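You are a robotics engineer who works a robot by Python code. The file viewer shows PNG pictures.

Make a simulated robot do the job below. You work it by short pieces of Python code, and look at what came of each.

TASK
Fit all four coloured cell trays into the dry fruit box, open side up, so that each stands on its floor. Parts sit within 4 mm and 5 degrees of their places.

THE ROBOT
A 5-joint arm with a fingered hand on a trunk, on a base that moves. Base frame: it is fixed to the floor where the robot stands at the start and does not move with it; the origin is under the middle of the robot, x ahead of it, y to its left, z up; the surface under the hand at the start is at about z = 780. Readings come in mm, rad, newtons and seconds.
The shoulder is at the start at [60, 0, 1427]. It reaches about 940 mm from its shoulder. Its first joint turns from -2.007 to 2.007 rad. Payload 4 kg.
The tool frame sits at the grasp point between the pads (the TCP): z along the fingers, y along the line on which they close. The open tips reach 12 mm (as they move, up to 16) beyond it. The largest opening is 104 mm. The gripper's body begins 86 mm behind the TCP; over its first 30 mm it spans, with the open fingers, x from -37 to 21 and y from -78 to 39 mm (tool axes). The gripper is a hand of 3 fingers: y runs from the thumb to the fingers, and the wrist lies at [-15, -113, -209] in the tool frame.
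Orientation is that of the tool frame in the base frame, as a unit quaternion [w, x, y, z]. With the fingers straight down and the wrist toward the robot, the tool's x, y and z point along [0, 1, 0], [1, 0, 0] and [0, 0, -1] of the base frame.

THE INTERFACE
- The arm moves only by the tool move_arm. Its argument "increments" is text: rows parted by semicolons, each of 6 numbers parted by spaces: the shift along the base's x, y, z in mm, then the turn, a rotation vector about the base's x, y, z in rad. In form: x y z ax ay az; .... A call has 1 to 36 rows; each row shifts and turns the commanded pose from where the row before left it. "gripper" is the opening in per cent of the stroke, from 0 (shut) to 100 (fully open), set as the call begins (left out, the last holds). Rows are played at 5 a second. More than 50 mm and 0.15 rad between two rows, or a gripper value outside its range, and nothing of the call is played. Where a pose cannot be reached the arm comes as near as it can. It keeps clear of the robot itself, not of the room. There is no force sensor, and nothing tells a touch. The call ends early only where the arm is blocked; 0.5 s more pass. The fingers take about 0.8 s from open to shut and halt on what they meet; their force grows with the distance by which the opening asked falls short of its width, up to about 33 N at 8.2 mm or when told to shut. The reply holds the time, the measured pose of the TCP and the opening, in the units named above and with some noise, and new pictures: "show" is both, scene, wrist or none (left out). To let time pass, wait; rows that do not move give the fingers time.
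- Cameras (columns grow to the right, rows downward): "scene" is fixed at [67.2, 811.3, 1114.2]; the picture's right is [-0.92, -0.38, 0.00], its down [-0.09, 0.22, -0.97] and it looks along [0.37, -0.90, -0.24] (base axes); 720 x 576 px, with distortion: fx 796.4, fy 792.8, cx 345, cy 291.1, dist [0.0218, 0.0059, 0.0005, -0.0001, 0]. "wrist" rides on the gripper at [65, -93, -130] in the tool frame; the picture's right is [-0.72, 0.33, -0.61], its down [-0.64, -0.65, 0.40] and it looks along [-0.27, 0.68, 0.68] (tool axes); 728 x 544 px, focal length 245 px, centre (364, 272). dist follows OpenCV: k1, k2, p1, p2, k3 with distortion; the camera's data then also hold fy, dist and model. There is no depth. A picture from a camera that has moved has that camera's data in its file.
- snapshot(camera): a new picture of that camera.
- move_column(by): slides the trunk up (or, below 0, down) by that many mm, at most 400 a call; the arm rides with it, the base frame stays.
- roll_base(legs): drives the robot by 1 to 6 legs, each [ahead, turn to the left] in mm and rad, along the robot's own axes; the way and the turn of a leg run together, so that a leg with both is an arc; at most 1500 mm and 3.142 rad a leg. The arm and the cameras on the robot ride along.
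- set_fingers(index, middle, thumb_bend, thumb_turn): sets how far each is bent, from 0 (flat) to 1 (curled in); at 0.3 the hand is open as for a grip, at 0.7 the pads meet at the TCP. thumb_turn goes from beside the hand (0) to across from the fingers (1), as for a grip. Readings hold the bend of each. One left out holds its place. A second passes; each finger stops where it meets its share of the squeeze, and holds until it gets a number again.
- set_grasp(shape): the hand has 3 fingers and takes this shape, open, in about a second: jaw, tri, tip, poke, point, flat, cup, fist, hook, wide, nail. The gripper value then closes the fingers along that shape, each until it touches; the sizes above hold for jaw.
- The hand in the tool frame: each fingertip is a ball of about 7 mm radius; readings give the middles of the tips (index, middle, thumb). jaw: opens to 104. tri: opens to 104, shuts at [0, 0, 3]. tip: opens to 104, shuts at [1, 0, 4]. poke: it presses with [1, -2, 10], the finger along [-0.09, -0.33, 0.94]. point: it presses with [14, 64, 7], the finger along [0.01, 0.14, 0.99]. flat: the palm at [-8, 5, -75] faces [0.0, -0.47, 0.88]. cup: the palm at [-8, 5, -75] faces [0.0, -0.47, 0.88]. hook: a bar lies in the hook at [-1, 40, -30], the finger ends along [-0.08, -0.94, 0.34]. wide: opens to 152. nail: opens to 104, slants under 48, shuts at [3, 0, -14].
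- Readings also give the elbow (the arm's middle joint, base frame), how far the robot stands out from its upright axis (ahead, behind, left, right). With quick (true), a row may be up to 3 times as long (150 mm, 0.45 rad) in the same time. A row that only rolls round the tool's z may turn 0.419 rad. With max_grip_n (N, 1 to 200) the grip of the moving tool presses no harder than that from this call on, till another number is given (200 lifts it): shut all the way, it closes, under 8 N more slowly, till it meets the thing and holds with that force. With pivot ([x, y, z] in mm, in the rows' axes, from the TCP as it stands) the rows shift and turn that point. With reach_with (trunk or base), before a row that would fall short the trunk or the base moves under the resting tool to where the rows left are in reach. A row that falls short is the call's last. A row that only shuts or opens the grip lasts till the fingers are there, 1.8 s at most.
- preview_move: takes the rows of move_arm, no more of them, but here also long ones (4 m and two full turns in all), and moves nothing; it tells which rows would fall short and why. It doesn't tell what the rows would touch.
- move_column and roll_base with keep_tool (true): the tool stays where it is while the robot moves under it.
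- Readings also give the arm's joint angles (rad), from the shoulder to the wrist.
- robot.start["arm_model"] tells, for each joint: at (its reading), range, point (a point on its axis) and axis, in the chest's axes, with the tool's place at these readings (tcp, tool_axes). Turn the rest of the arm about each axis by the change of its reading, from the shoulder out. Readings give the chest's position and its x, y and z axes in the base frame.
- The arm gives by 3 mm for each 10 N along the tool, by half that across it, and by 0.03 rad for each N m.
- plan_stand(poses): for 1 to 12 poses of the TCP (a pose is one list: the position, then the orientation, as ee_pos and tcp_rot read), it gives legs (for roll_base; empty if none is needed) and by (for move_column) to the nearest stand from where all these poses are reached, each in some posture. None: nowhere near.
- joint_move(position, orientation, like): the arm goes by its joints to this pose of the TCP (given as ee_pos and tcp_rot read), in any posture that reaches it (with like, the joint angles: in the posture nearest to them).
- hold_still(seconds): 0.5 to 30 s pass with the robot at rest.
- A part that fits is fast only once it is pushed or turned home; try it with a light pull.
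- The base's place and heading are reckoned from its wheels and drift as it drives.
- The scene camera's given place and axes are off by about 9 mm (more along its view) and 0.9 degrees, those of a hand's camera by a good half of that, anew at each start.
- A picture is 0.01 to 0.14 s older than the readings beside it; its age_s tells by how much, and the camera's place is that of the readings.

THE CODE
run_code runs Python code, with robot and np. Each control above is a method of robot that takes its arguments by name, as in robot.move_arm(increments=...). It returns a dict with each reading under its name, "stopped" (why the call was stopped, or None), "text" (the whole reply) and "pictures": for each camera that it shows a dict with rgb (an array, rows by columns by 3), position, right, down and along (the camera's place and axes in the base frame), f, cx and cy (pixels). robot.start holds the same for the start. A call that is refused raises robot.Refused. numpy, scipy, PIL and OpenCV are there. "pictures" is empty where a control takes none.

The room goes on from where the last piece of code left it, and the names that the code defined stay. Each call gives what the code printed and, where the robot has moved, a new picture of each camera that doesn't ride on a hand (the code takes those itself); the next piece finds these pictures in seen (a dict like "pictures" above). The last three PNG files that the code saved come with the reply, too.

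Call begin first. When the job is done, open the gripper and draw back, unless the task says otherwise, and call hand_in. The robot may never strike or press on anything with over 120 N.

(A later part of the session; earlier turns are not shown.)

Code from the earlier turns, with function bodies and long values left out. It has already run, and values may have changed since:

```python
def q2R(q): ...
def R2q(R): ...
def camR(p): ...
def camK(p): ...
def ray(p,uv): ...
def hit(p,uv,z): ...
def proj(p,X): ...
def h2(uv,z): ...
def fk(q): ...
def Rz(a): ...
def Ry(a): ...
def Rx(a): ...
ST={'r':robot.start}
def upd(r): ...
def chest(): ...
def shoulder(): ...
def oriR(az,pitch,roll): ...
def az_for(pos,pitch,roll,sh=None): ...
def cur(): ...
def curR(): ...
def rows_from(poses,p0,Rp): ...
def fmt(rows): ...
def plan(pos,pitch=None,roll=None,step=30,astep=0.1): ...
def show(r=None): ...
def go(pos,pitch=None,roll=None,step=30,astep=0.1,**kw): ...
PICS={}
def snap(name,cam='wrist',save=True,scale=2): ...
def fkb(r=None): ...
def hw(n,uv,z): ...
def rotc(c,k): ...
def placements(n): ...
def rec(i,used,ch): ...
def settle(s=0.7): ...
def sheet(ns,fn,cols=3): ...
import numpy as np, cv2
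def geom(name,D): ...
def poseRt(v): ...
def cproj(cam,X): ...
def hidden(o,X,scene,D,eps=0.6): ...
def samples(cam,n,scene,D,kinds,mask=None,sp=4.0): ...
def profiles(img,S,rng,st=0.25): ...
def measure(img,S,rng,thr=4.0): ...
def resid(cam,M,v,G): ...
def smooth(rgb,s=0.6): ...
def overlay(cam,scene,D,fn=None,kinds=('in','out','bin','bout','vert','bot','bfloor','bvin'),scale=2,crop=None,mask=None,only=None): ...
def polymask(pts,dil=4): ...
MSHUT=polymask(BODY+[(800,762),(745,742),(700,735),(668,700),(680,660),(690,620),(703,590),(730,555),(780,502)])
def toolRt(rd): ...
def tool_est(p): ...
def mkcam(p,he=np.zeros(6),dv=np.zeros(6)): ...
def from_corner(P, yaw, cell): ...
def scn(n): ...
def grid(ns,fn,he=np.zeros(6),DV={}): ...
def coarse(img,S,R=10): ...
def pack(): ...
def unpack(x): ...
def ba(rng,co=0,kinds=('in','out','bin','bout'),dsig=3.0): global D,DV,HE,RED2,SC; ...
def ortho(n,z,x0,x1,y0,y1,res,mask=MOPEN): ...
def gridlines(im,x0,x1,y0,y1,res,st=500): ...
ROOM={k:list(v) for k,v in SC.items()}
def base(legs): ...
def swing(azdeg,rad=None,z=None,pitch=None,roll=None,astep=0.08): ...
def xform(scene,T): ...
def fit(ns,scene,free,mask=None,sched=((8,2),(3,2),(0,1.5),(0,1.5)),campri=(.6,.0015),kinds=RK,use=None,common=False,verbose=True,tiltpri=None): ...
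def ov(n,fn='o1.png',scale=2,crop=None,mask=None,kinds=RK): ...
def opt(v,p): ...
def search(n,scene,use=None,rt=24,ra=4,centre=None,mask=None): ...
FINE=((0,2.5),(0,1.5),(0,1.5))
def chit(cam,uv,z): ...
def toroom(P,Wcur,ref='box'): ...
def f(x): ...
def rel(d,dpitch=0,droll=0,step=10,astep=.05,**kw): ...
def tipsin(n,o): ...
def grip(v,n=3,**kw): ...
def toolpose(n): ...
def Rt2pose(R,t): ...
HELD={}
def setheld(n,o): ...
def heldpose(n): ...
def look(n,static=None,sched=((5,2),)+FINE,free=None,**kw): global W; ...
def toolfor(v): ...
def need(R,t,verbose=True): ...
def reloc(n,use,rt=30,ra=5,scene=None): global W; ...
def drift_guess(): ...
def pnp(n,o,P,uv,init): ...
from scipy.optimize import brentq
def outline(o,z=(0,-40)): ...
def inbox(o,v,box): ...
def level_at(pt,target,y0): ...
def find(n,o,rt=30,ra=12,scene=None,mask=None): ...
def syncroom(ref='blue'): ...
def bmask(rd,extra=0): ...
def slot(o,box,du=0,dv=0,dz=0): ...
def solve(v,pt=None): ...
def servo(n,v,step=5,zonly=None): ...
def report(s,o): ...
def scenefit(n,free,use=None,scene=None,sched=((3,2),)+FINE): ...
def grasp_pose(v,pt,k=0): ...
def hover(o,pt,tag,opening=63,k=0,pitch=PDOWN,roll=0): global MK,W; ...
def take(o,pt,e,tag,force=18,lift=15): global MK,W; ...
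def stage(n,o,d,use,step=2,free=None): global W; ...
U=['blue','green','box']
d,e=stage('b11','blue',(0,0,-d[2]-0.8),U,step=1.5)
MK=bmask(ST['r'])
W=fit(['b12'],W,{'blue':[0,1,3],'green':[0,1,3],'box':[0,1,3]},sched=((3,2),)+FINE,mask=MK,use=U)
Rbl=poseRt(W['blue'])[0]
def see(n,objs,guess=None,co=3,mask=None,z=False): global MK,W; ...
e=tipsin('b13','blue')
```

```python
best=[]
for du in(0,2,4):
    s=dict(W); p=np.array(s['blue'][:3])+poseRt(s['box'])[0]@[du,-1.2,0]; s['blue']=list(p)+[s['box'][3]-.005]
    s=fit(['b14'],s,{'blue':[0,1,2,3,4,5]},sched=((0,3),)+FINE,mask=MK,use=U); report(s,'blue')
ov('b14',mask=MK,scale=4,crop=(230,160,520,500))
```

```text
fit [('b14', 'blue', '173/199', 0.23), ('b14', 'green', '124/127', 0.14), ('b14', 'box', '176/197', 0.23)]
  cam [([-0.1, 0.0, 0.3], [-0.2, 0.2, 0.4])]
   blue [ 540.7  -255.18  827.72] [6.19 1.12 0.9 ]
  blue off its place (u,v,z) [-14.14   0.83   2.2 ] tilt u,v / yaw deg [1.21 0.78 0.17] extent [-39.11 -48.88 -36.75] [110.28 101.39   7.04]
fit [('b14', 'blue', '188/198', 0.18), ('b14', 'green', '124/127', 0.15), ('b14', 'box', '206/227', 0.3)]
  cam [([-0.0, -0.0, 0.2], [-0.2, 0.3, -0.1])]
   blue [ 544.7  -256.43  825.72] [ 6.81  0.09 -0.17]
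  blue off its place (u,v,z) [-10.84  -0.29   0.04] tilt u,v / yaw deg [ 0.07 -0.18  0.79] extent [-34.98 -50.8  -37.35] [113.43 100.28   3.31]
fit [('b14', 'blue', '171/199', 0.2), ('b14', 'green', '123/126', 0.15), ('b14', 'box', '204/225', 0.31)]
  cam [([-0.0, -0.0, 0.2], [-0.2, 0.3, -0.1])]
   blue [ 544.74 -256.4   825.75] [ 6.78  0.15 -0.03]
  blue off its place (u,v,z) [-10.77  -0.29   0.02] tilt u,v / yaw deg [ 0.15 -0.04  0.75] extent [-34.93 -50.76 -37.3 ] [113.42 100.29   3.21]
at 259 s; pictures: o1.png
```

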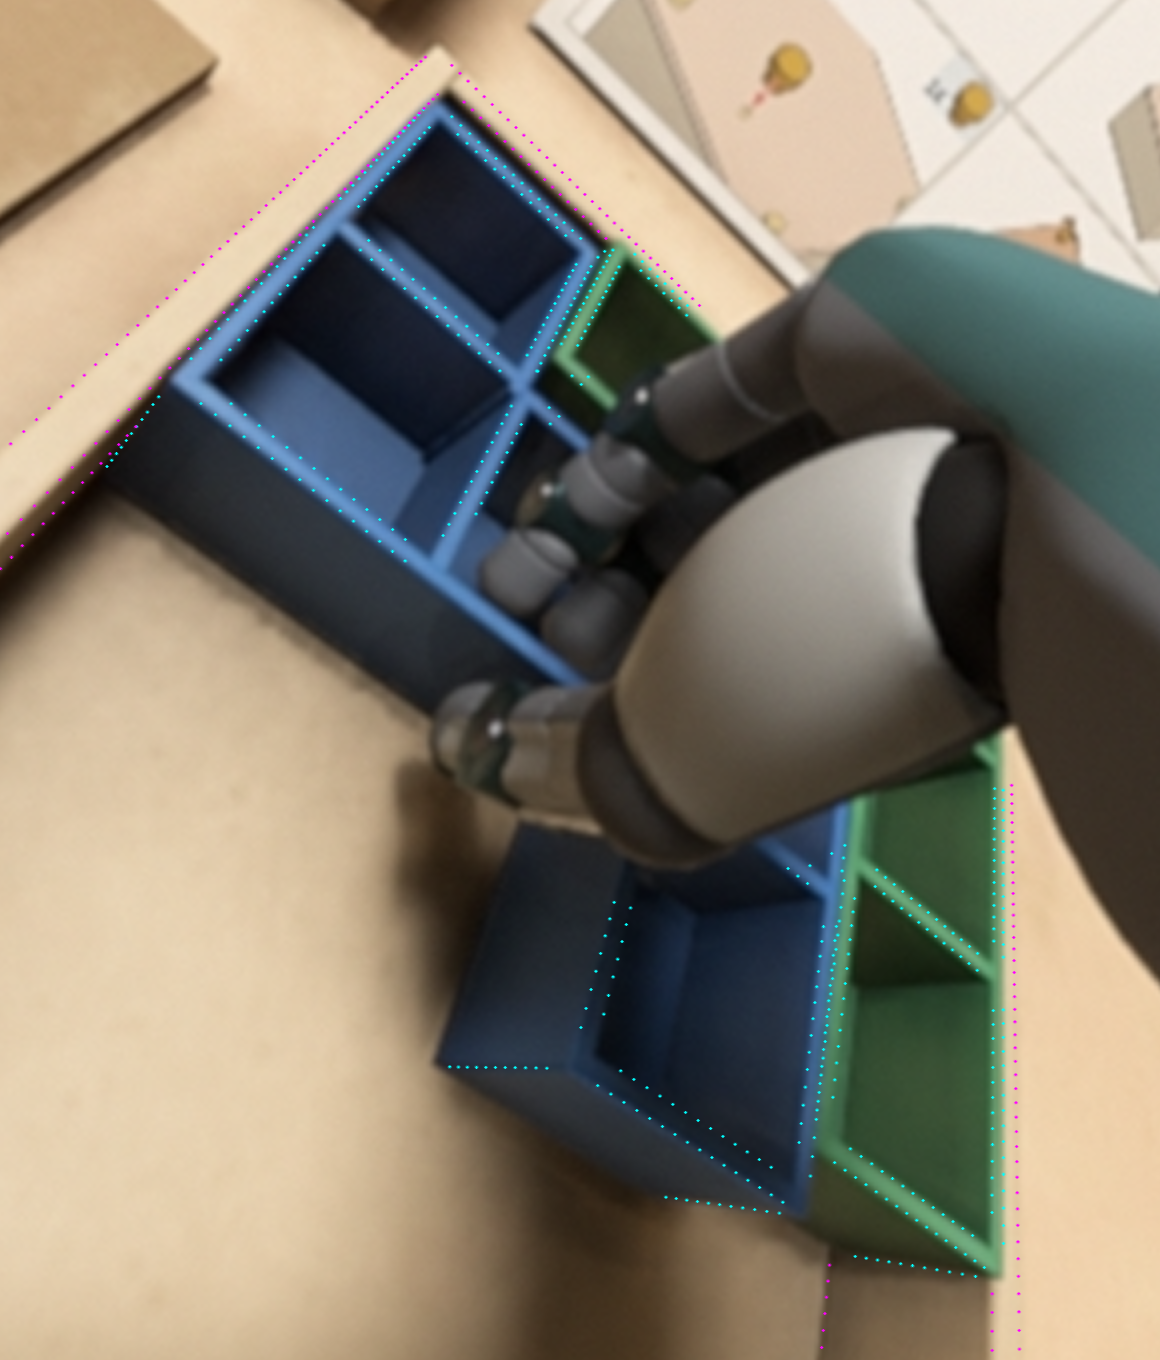

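```python
W=s; W['blue']=W['blue'][:4]; W['blue'][2]=825.9
def see(n,objs,guess=None,mask=None,z=False,rt=4,take=True):
    global W,MK
    if take: snap(n,save=False)
    MK=bmask(PICS[n]['rd']) if mask is None else mask; s=dict(W)
    for o,dd in (guess or {}).items():
        p=np.array(s[o][:3])+poseRt(s['box'])[0]@np.array(dd,float); s[o]=list(p)+list(s[o][3:])
        s=find(n,o,rt,2,scene=s,mask=MK)
    W=fit([n],s,{o:([0,1,2,3,4,5] if z and o!='box' else [0,1,3]) for o in objs},sched=FINE,mask=MK,use=objs)
    return {o:report(W,o) for o in objs if o!='box'}
Rb=poseRt(W['box'])[0]
rel(Rb@[-2,0,0]); rel(Rb@[0,3,0]); rel(Rb@[10.5,0,0],step=2); settle(); r_=see('b15',U,{'blue':(8.5,0,0)}); tipsin('b15','blue')
d=r_['blue'][0]
rel(Rb@[min(4,1.0-d[0]),0,0],step=1); settle(); r_=see('b16',U,{'blue':(min(4,1.0-d[0]),0,0)}); tipsin('b16','blue'); ov('b16',mask=MK,scale=4,crop=(230,160,520,500))
```

```text
search [-0.02  1.26] -0.4 score 6.09
fit [('b15', 'blue', '169/195', 0.15), ('b15', 'green', '126/131', 0.13), ('b15', 'box', '180/223', 0.27)]
  cam [([0.0, 0.0, 0.5], [0.1, -0.0, -0.0])]
   blue [ 552.13 -254.63  825.9 ] [6.48]
   green [ 558.77 -303.81  825.78] [5.59]
   box [ 553.16 -228.44  822.96] [6.08]
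  blue off its place (u,v,z) [-4.16 -0.58  0.  ] tilt u,v / yaw deg [0.   0.   0.41] extent [-28.48 -50.6  -37.06] [120.16  99.45   2.94]
  green off its place (u,v,z) [-2.15 -1.14 -0.12] tilt u,v / yaw deg [ 0.    0.   -0.49] extent [ -27.11 -101.1   -37.18] [123.16  48.31   2.82]
TCP in blue [31.61 54.57 -8.79] tips [[46.6, 59.9, -12.5], [46.5, 43.4, -12.3], [15.6, 54.8, -12.4]] rot err deg [ 0.96 -0.59 -0.77]
search [2.62 1.03] -0.6 score 6.12
fit [('b16', 'blue', '177/195', 0.15), ('b16', 'green', '127/142', 0.16), ('b16', 'box', '159/204', 0.29)]
  cam [([0.0, 0.0, -0.5], [0.5, -0.0, 0.0])]
   blue [ 555.35 -253.75  825.9 ] [5.82]
   green [ 559.1  -304.22  825.78] [5.63]
   box [ 546.02 -229.27  822.96] [6.07]
  blue off its place (u,v,z) [ 6.9  -0.55  0.  ] tilt u,v / yaw deg [ 0.    0.   -0.24] extent [-17.92 -50.15 -37.06] [131.71  99.06   2.94]
  green off its place (u,v,z) [ 5.31 -1.45 -0.12] tilt u,v / yaw deg [ 0.    0.   -0.44] extent [ -19.6  -101.36  -37.18] [130.53  48.01   2.82]
TCP in blue [31.8  54.8  -8.77] tips [[46.8, 60.3, -12.5], [46.3, 43.7, -13.2], [15.8, 54.9, -12.4]] rot err deg [ 0.98 -0.69 -0.11]
at 264 s; pictures: scene, o1.png
```

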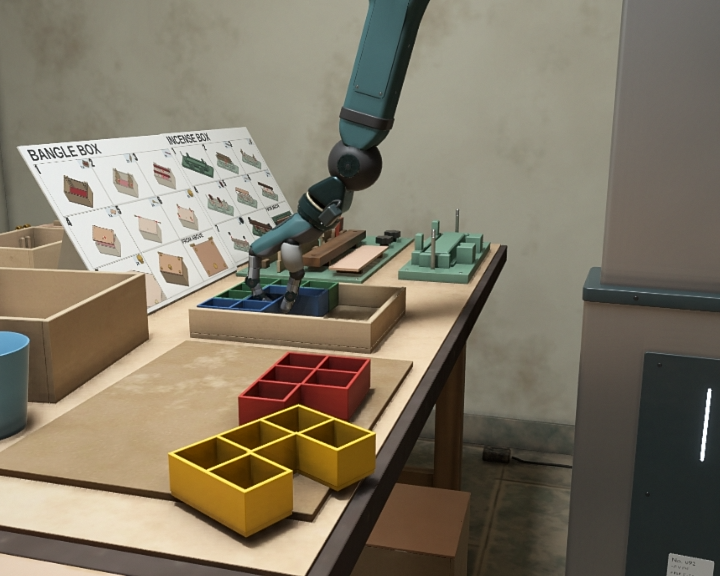

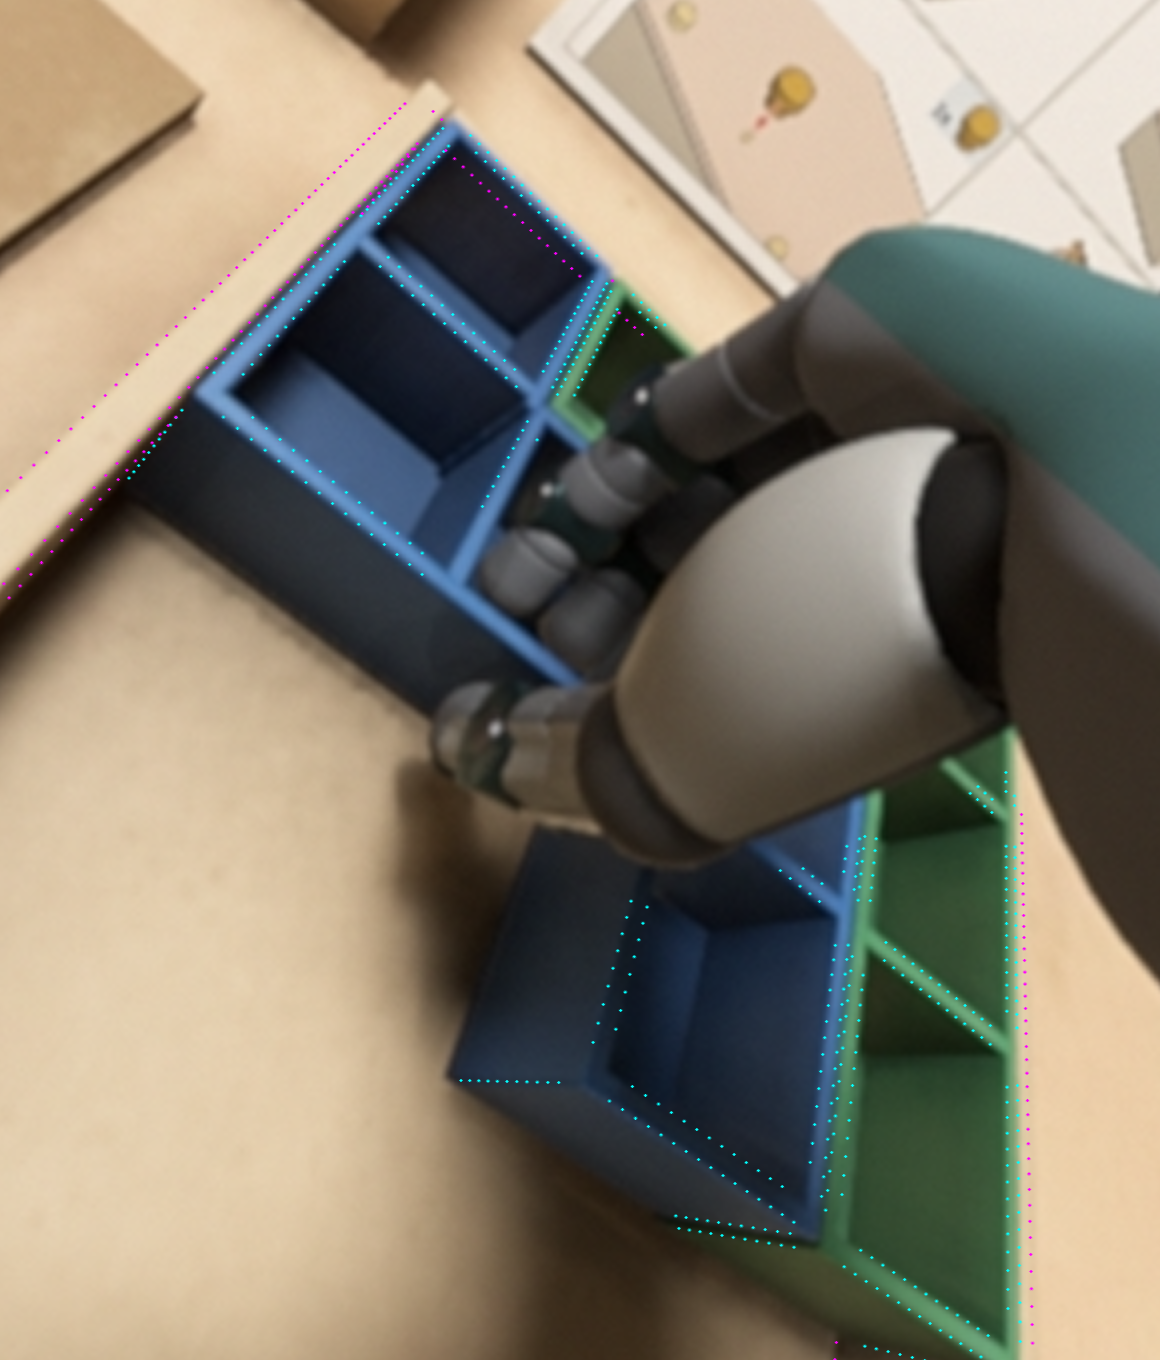

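```python
rel(Rb@[-3,-3,0]); rel([0,0,35],step=6); rel([0,0,40],step=15)
go((530,-290,935),np.pi,0,gripper=20); settle(); show()
W['box']=[551.8,-228.8,W['box'][2],np.radians(6.03)]
r_=see('b17',U,mask=MSHUT); ov('b17',scale=3,crop=(100,80,500,450))
```

```text
t 270.4 pos [529.4, -291.8, 932.1] pitch 3.139 roll -0.002 q [-1.496, 1.388, 0.0, 1.21, 0.0, 0.541, -0.002] gap 19.7 chest [5.6, -222.5, 1427.5] base [3.7, -220.5, -1.542]
fit [('b17', 'blue', '293/300', 0.2), ('b17', 'green', '231/233', 0.21), ('b17', 'box', '369/405', 0.18)]
  cam [([-0.0, -0.0, 0.3], [0.5, 0.1, -0.0])]
   blue [ 554.55 -253.77  825.9 ] [5.7]
   green [ 558.85 -304.01  825.78] [5.5]
   box [ 551.09 -228.55  822.96] [6.05]
  blue off its place (u,v,z) [ 1.1  -0.75  0.  ] tilt u,v / yaw deg [ 0.    0.   -0.35] extent [-23.86 -50.4  -37.06] [126.05  98.9    2.94]
  green off its place (u,v,z) [ 0.05 -1.52 -0.12] tilt u,v / yaw deg [ 0.    0.   -0.55] extent [ -24.97 -101.54  -37.18] [125.45  47.92   2.82]
at 270 s; pictures: scene, o1.png
```

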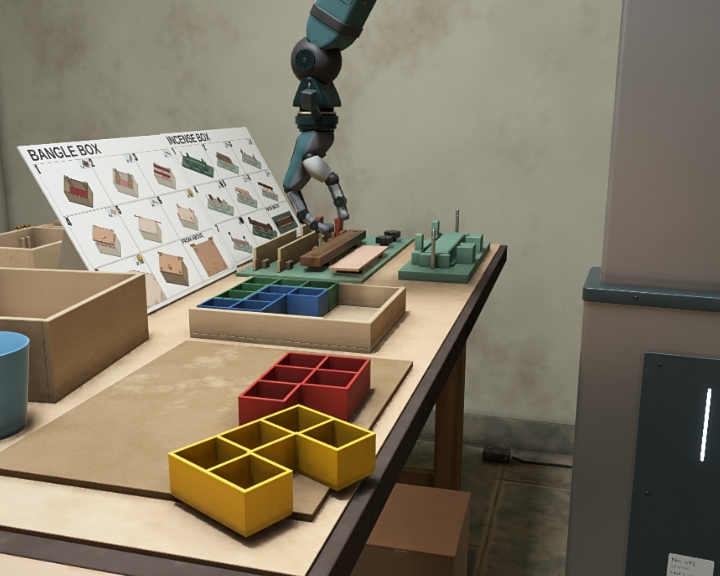

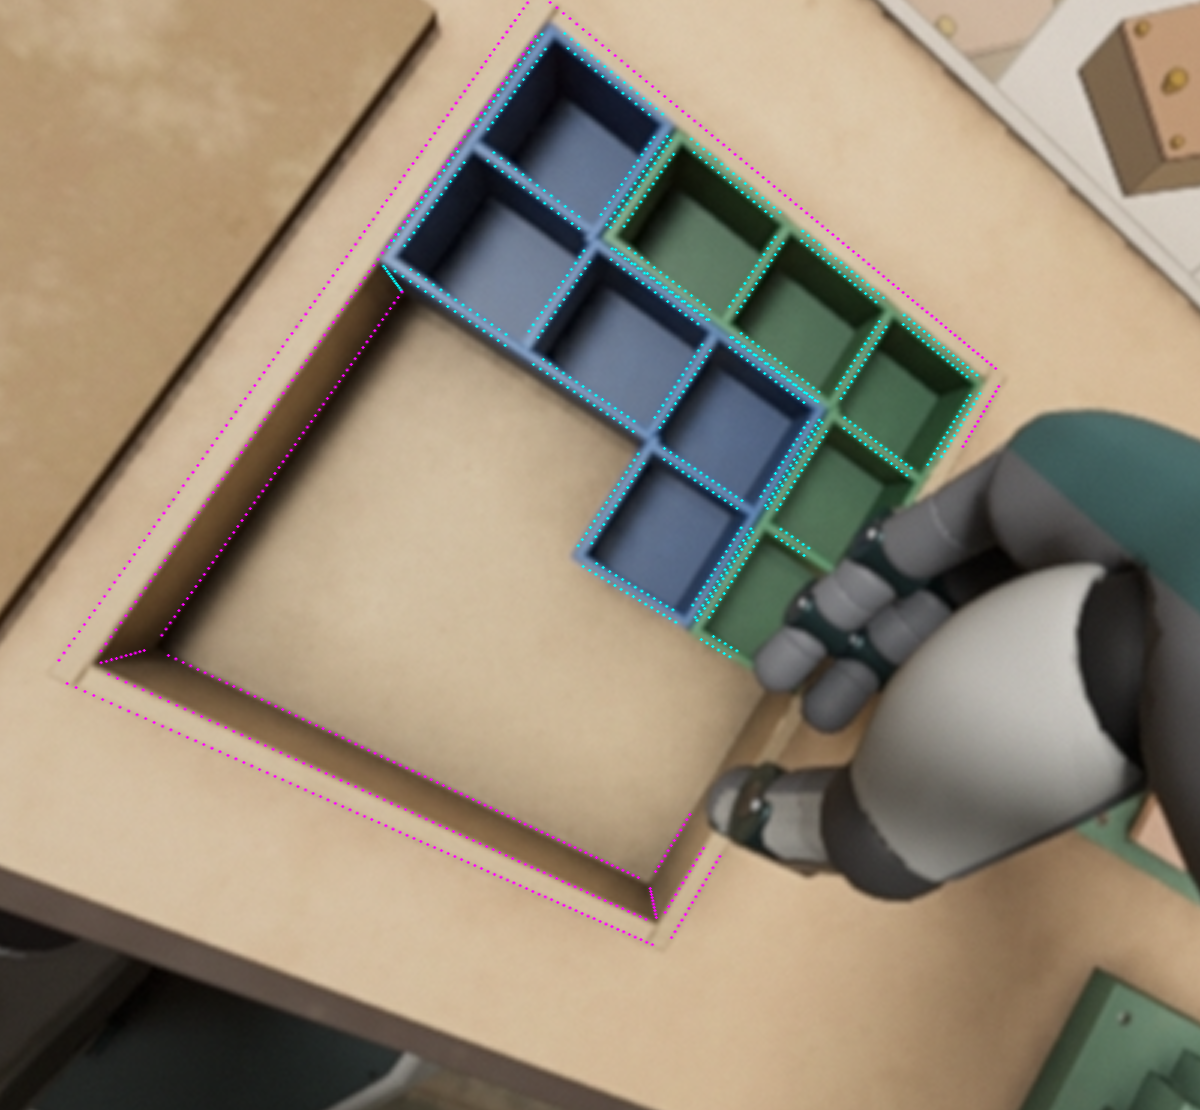

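```python
def carry(ref='box'):
    """bring the room record and the working record in step, by the pose of ref"""
    R,t=poseRt(W[ref]); R2,t2=poseRt(ROOM[ref])
    return lambda v:Rt2pose(R@R2.T@poseRt(v)[0],R@R2.T@(np.array(v[:3])-t2)+t)[:4], lambda v:Rt2pose(R2@R.T@poseRt(v)[0],R2@R.T@(np.array(v[:3])-t)+t2)[:4]
r2w,w2r=carry()
for o in('green','blue'): ROOM[o]=w2r(W[o])
for o in('red','yellow'): W[o]=r2w(ROOM[o])
s=scenefit('sc3',{o:[0,1,3] for o in ROOM}); print({o:np.array(ROOM[o][:2]).round(1).tolist() for o in ROOM})
def tilted(v,pt,roll,k=0):
    """tool pose over pt with the closing line level and along the tray's axis, for a given wrist roll"""
    pi=brentq(lambda p:oriR(0,p,roll)[2,1],2.0,3.0) if abs(roll)<1.5 else brentq(lambda p:oriR(0,p,roll)[2,1],3.2,4.2)
    y=oriR(0,pi,roll)[:,1]; az=v[3]+k*np.pi/2-np.arctan2(y[1],y[0]); return oriR(az,pi,roll),opt(v,pt)
R,t=tilted(W['red'],(50,55,-11),0.12); az,pi,ro,e,sd=need(R,t); print(chest()[0][1]-sd)
go((450,-280,960),np.pi-0.1,0)
base([[sd,0]])
go((430,40,950),np.pi-0.1,0); settle(); snap('r0',save=False)
reloc('r0',['yellow','red','box'],rt=16,ra=2)
W=fit(['r0'],W,{'yellow':[0,1,3],'red':[0,1,3]},sched=((3,2),)+FINE); ov('r0')
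R,t=tilted(W['red'],(50,55,-11),0.12); az,pi,ro,e,sd=need(R,t)
```

```text
fit [('sc3', 'green', '270/273', 0.47), ('sc3', 'blue', '299/301', 0.42), ('sc3', 'red', '272/297', 0.17), ('sc3', 'yellow', '324/324', 0.22), ('sc3', 'box', '295/297', 0.42)]
  cam [([-0.0, 0.0, 0.0], [-0.0, -0.0, -0.0])]
   green [ 556.96 -307.19  825.78] [5.31]
   blue [ 553.43 -257.39  825.9 ] [5.15]
   red [375.3   41.02 825.87] [6.59]
   yellow [310.38 219.72 825.87] [-21.55]
   box [ 549.01 -230.05  822.96] [4.87]
{'green': [556.8, -304.8], 'blue': [553.2, -254.5], 'red': [375.6, 41.4], 'yellow': [310.7, 220.2], 'box': [550.1, -229.2]}
  need az 12.81 pitch 2.495 roll 0.120; side error 263.8 -> drive -269.0; az from here 41.22; wrist dist 607
46.458133069151245
t 273.5 pos [446.1, -15.3, 960.1] pitch 3.040 roll -0.003 q [-1.511, 1.15, 0.0, 1.724, 0.0, 0.166, -0.003] gap 19.7 chest [-0.4, 48.5, 1426.1] base [-2.6, 49.9, -1.556]
   heading -89.01 shoulder [  0.64 -11.49] out [286.0, 286.0, 525.0, 326.0]
search [1.76 0.31] -0.2 score 6.62
fit [('r0', 'yellow', '290/291', 0.17), ('r0', 'red', '276/276', 0.16), ('r0', 'box', '216/222', 0.28)]
  common [0.05 0.34] 0.12
  cam [([0.0, -0.0, 0.7], [-0.4, 0.0, 0.0])]
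  room: base [ 2.14 55.09] heading -89.7 shoulder [ 2.47 -4.91]
fit [('r0', 'red', '276/276', 0.16), ('r0', 'yellow', '290/291', 0.12), ('r0', 'box', '217/222', 0.28)]
  cam [([-0.1, -0.3, 0.5], [-0.7, 0.1, -0.1])]
   yellow [307.65 217.96 825.87] [-20.85]
   red [374.48  40.19 825.87] [7.2]
  need az 12.69 pitch 2.495 roll 0.120; side error -1.5 -> drive 1.6; az from here 12.49; wrist dist 511
at 275 s; pictures: scene, o1.png
```

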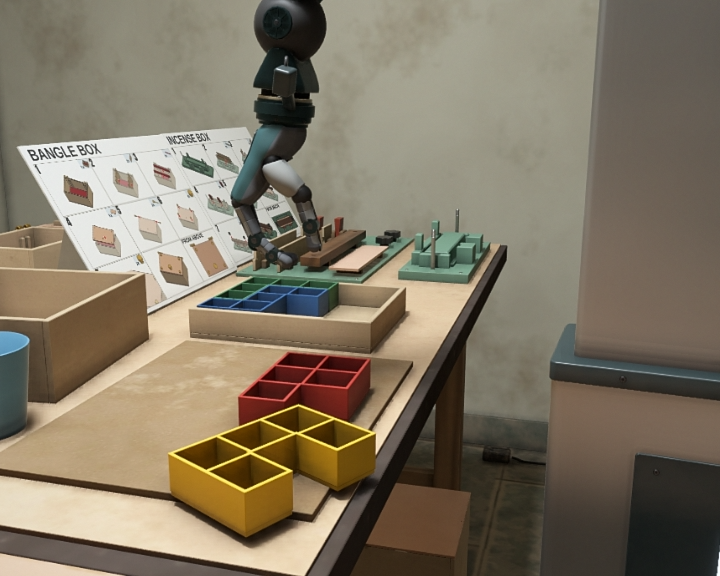

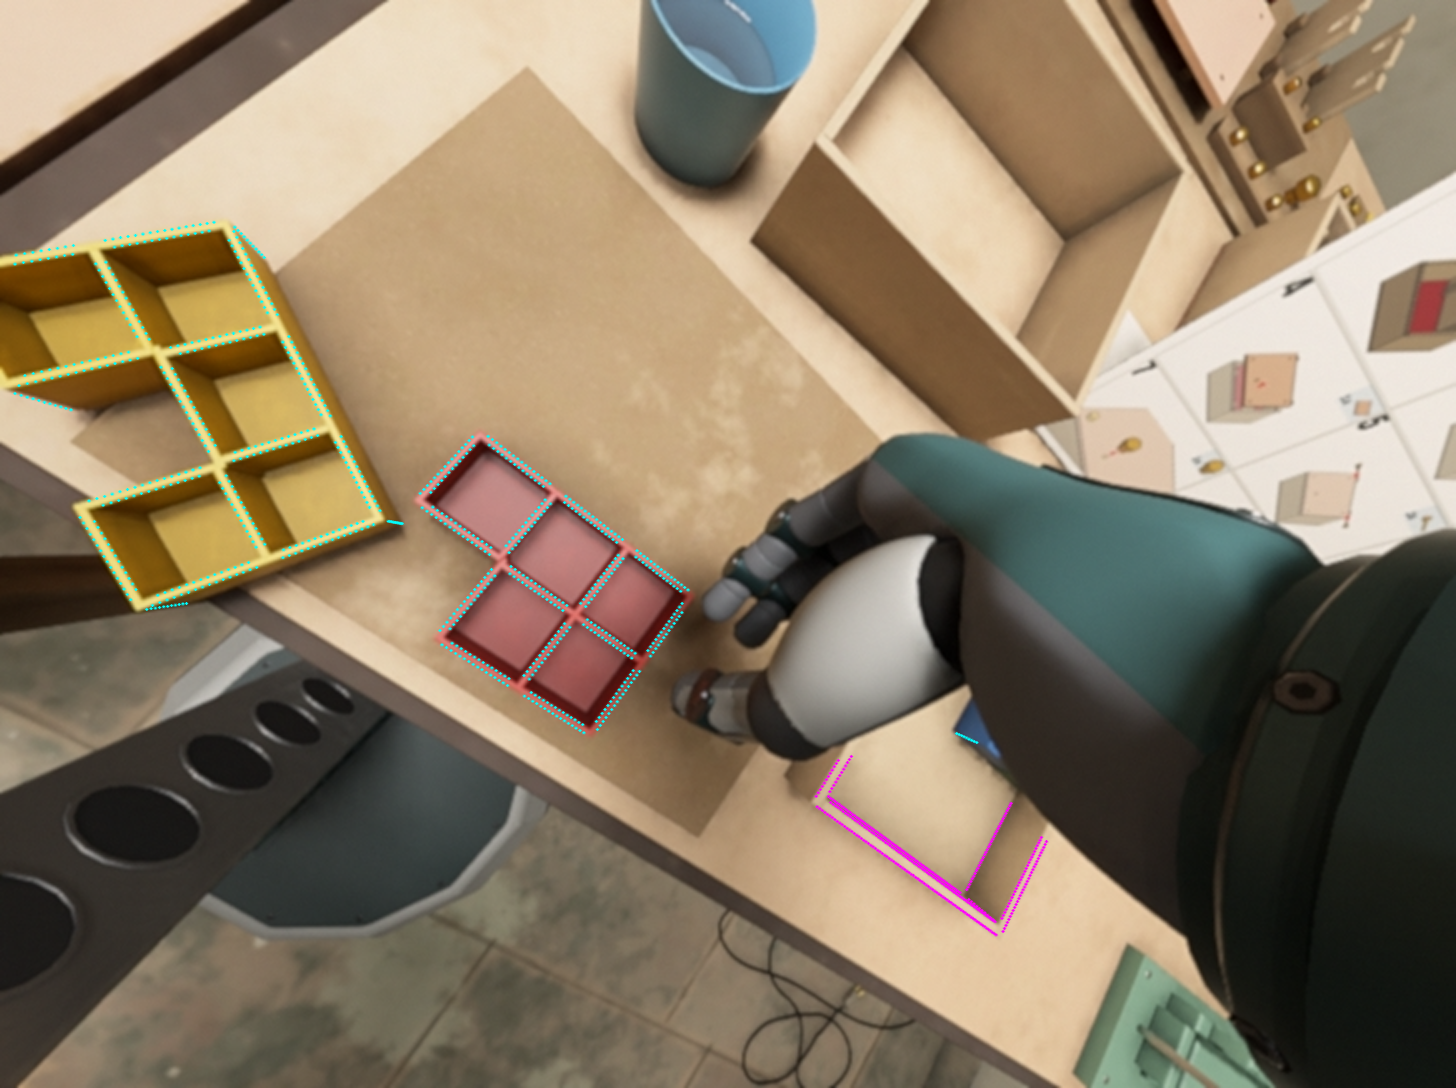

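```python
e=hover('red',(50,55),'r1',opening=64,pitch=pi,roll=0.122)
if np.abs(e[:2]-[50,55]).max()<4: take('red',(50,55,-11),e,'r2')
```

```text
t 279.2 pos [418.7, 101.6, 854.4] pitch 2.489 roll 0.119 q [-1.77, 1.489, 0.0, 1.833, 0.0, -0.833, 0.119] gap 66.7 chest [1.0, 49.3, 1426.4] base [-2.6, 49.8, -1.556]
fit [('r1', 'red', '193/216', 0.2), ('r1', 'yellow', '208/208', 0.16), ('r1', 'box', '72/81', 0.14)]
  cam [([-0.4, -0.6, 0.4], [-0.9, 0.1, 1.6])]
   red [374.82  40.11 825.87] [7.26]
TCP in red [49.99 55.07 28.32] tips [[89.5, 61.2, 24.2], [89.9, 44.3, 24.0], [8.6, 55.5, 24.8]] rot err deg [ 4.06 -0.13 -0.2 ]
t 283.7 pos [416.7, 101.4, 816.1] pitch 2.490 roll 0.119 q [-1.77, 1.602, 0.0, 1.712, 0.0, -0.824, 0.119] gap 44.1 chest [1.1, 49.3, 1426.4] base [-2.6, 49.8, -1.556]
[[5.7, 28.6, 3.6], [-12.2, 28.1, 3.9], [-0.5, -31.2, 2.5]] [0.53, 0.53, 0.55, 1.0]
fit [('r2a', 'red', '183/200', 0.2), ('r2a', 'yellow', '175/176', 0.15), ('r2a', 'box', '33/34', 0.2)]
  cam [([-0.2, -0.1, -0.6], [-1.2, 0.1, 1.1])]
   red [373.3   39.89 825.87] [6.89]
  held: TCP in tray [ 50.28  55.08 -10.76] tray rot vs tool (roll about closing line, pitch, yaw) deg [-4.06  0.12 -0.12]
fit [('r2b', 'red', '186/199', 0.19), ('r2b', 'yellow', '191/191', 0.15), ('r2b', 'box', '40/45', 0.16)]
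  cam [([0.0, -0.1, -0.3], [-0.6, -0.0, 0.8])]
   red [373.25  40.11 839.91] [ 7.02  0.68 -0.42]
  held: TCP in tray [ 50.25  55.15 -10.83] tray rot vs tool (roll about closing line, pitch, yaw) deg [-3.44 -0.3  -0.01]
[[5.7, 28.6, 3.6], [-12.2, 28.1, 3.9], [-0.5, -31.2, 2.5]]
at 286 s; pictures: scene, o1.png
```

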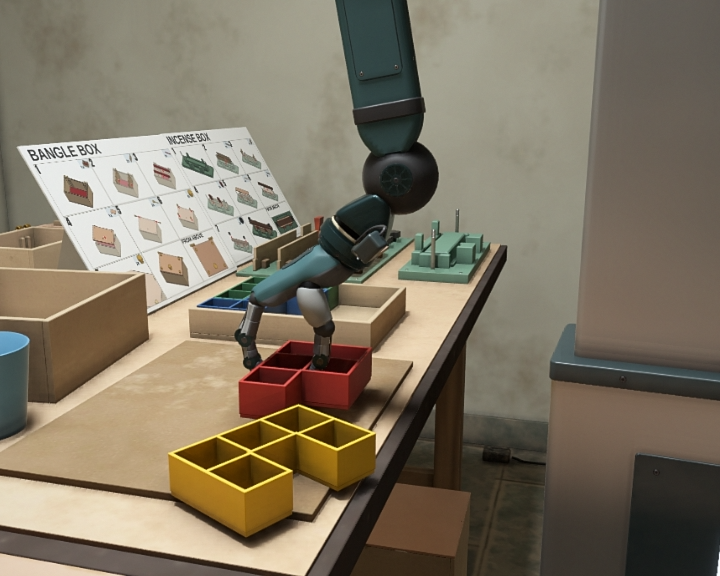

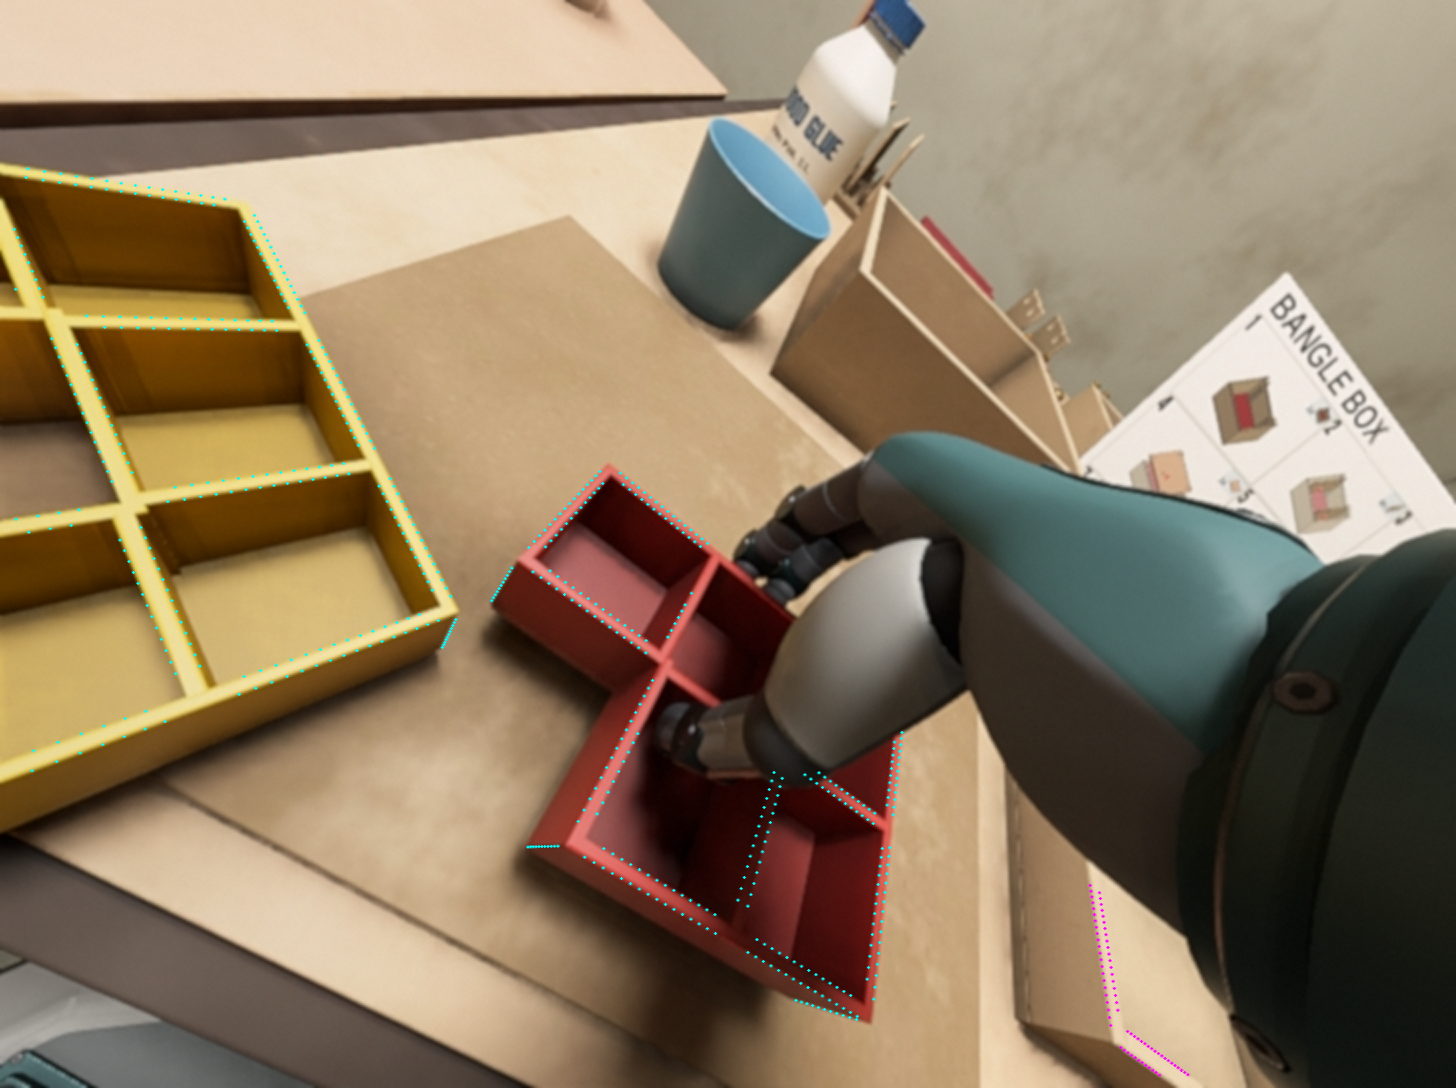

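```python
R,t=toolfor(slot('red',W['box'],-0.4,45)); az,pi,ro,e,sd=need(R,t)
rel([0,0,70],step=12); rel([40,-10,0],step=15)
base([[sd,0]]); print(ST['r']['fingertips'])
go(t+[0,0,70],pi,ro,step=15); settle(); show(); snap('r3',save=False)
s=dict(W); s['red']=heldpose('r3'); W=s
U=['red','blue','green','box']
reloc('r3',['box','green','blue'],rt=12,ra=1.5)
s=look('r3',mask=MK,use=U); ov('r3',mask=MK); W=s; report(W,'red')
R,t=toolfor(slot('red',W['box'],-0.4,45)); az,pi,ro,e,sd=need(R,t)
```

```text
need az 10.59 pitch 2.501 roll 0.101; side error -304.1 -> drive 308.4; az from here -23.61; wrist dist 608
t 290.8 pos [466.1, -219.9, 900.6] pitch 2.489 roll 0.115 q [-1.73, 1.349, 0.0, 1.864, 0.0, -0.724, 0.115] gap 43.7 chest [8.8, -264.9, 1426.5] base [6.3, -266.0, -1.541]
   heading -88.45 shoulder [  10.42 -324.88] out [286.0, 286.0, 524.0, 326.0]
[[5.7, 27.6, 4.5], [-12.2, 28.1, 3.9], [-1.3, -31.0, 3.1]]
t 292.6 pos [498.9, -206.6, 884.4] pitch 2.494 roll 0.101 q [-1.742, 1.405, 0.0, 1.712, 0.0, -0.623, 0.101] gap 44.2 chest [9.2, -264.9, 1426.6] base [6.3, -265.8, -1.541]
search [-0.2  -1.61] 0.3 score 5.34
fit [('r3', 'box', '198/250', 0.25), ('r3', 'green', '38/46', 0.33), ('r3', 'blue', '112/119', 0.34)]
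  common [ 0.11 -0.09] -0.17
  cam [([-0.0, -0.0, 0.1], [0.0, -0.1, 0.0])]
  room: base [   5.85 -256.57] heading -89.3 shoulder [   6.58 -316.57]
fit [('r3', 'red', '190/198', 0.23), ('r3', 'blue', '108/119', 0.3), ('r3', 'green', '38/46', 0.36), ('r3', 'box', '200/252', 0.26)]
  cam [([0.0, 0.0, 0.1], [0.1, -0.1, 0.0])]
   red [ 454.99 -268.59  894.3 ] [ 7.28  0.62 -0.15]
  held: TCP in tray [ 50.34  55.21 -10.76] tray rot vs tool (roll about closing line, pitch, yaw) deg [-2.89 -0.3   0.56]
  red off its place (u,v,z) [-2.43 47.2  68.93] tilt u,v / yaw deg [ 0.59 -0.22  1.18] extent [-127.63  -53.41   30.98] [-26.45  98.01  72.92]
  need az 9.42 pitch 2.502 roll 0.085; side error 15.5 -> drive -15.6; az from here 11.18; wrist dist 559
at 293 s; pictures: scene, o1.png
```

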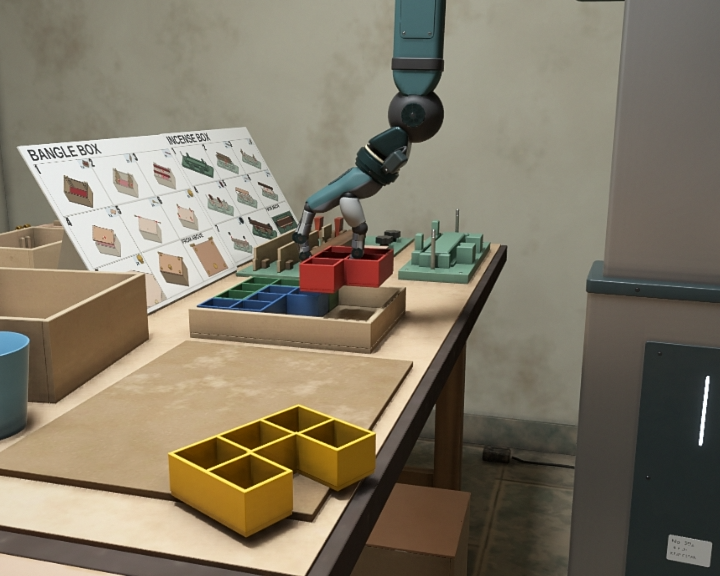

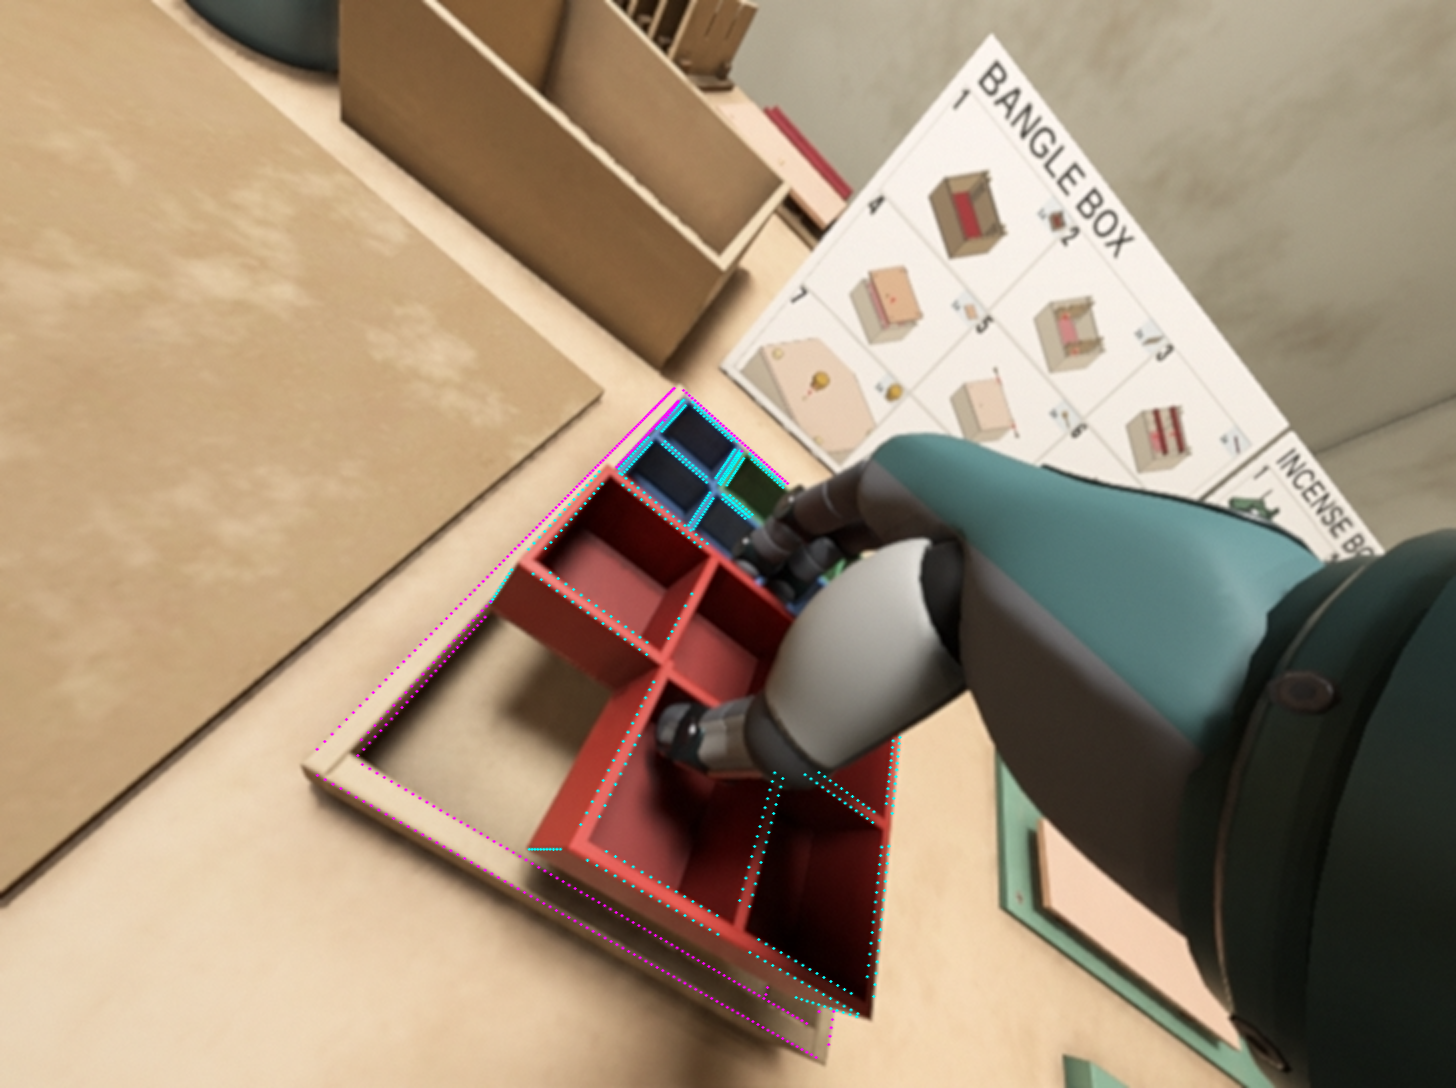

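```python
base([[-15.6,0]])
x=solve(slot('red',W['box'],-0.2,45,58)); go(x[:3],x[3],x[4],step=10); settle(); snap('r4',save=False)
s=dict(W); s['red']=heldpose('r4'); W=s; reloc('r4',['box','green','blue'],rt=6,ra=1)
s=look('r4',mask=MK,use=U); W=s; report(W,'red')
servo('r4',slot('red',W['box'],-0.2,45,45)); s=look('r5',mask=MK,use=U,free={'box':[0,1,3]}); W=s; report(W,'red'); report(W,'blue'); ov('r5',mask=MK,scale=3,crop=(50,120,500,544))
```

```text
t 293.7 pos [498.5, -190.9, 884.0] pitch 2.494 roll 0.101 q [-1.742, 1.405, 0.0, 1.712, 0.0, -0.623, 0.101] gap 44.2 chest [8.0, -246.5, 1426.7] base [6.3, -252.9, -1.544]
   heading -88.46 shoulder [   9.61 -306.48] out [286.0, 286.0, 558.0, 326.0]
  solve: tcp [ 500.74 -209.77  873.14] pitch 2.502 roll 0.078 tilt left [-0.22 -0.04]
search [ 0.7 -0.7] 0.0 score 5.65
fit [('r4', 'box', '235/282', 0.26), ('r4', 'green', '48/51', 0.46), ('r4', 'blue', '123/135', 0.36)]
  common [0.46 0.16] -0.1
  cam [([-0.0, -0.0, 0.4], [0.3, -0.5, -0.0])]
  room: base [   3.96 -240.45] heading -89.2 shoulder [   4.79 -300.45]
fit [('r4', 'red', '190/198', 0.24), ('r4', 'blue', '123/135', 0.35), ('r4', 'green', '47/51', 0.49), ('r4', 'box', '234/282', 0.26)]
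  cam [([-0.0, 0.0, 0.3], [0.3, -0.4, -0.0])]
   red [ 456.66 -270.92  884.98] [ 6.13 -0.19  0.05]
  held: TCP in tray [ 50.32  55.28 -10.61] tray rot vs tool (roll about closing line, pitch, yaw) deg [-2.87 -0.24  0.47]
  red off its place (u,v,z) [-0.92 44.7  58.92] tilt u,v / yaw deg [-0.18  0.07  0.13] extent [-125.55  -55.05   21.53] [-26.27  94.3   62.12]
  solve: tcp [ 501.52 -210.25  860.29] pitch 2.501 roll 0.081 tilt left [-0.09 -0.01]
  servo [  0.74   0.37 -13.84] dpitch -0.0014 droll 0.0025
fit [('r5', 'red', '190/198', 0.23), ('r5', 'blue', '139/148', 0.26), ('r5', 'green', '45/49', 0.47), ('r5', 'box', '286/311', 0.31)]
  cam [([-0.7, -0.0, 0.9], [-0.6, -0.2, 0.1])]
   red [ 456.2  -270.22  871.32] [ 6.2  -0.13  0.16]
   box [ 552.67 -230.09  822.96] [5.98]
  held: TCP in tray [ 50.4   55.15 -10.75] tray rot vs tool (roll about closing line, pitch, yaw) deg [-2.8  -0.16  0.49]
  red off its place (u,v,z) [-0.27 45.25 45.25] tilt u,v / yaw deg [-0.12  0.18  0.22] extent [-125.03  -54.54    7.88] [-25.52  94.92  48.48]
  blue off its place (u,v,z) [ 2.17 -0.93  0.  ] tilt u,v / yaw deg [ 0.    0.   -0.33] extent [-22.76 -50.57 -37.06] [127.1   98.71   2.94]
at 297 s; pictures: scene, o1.png
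```

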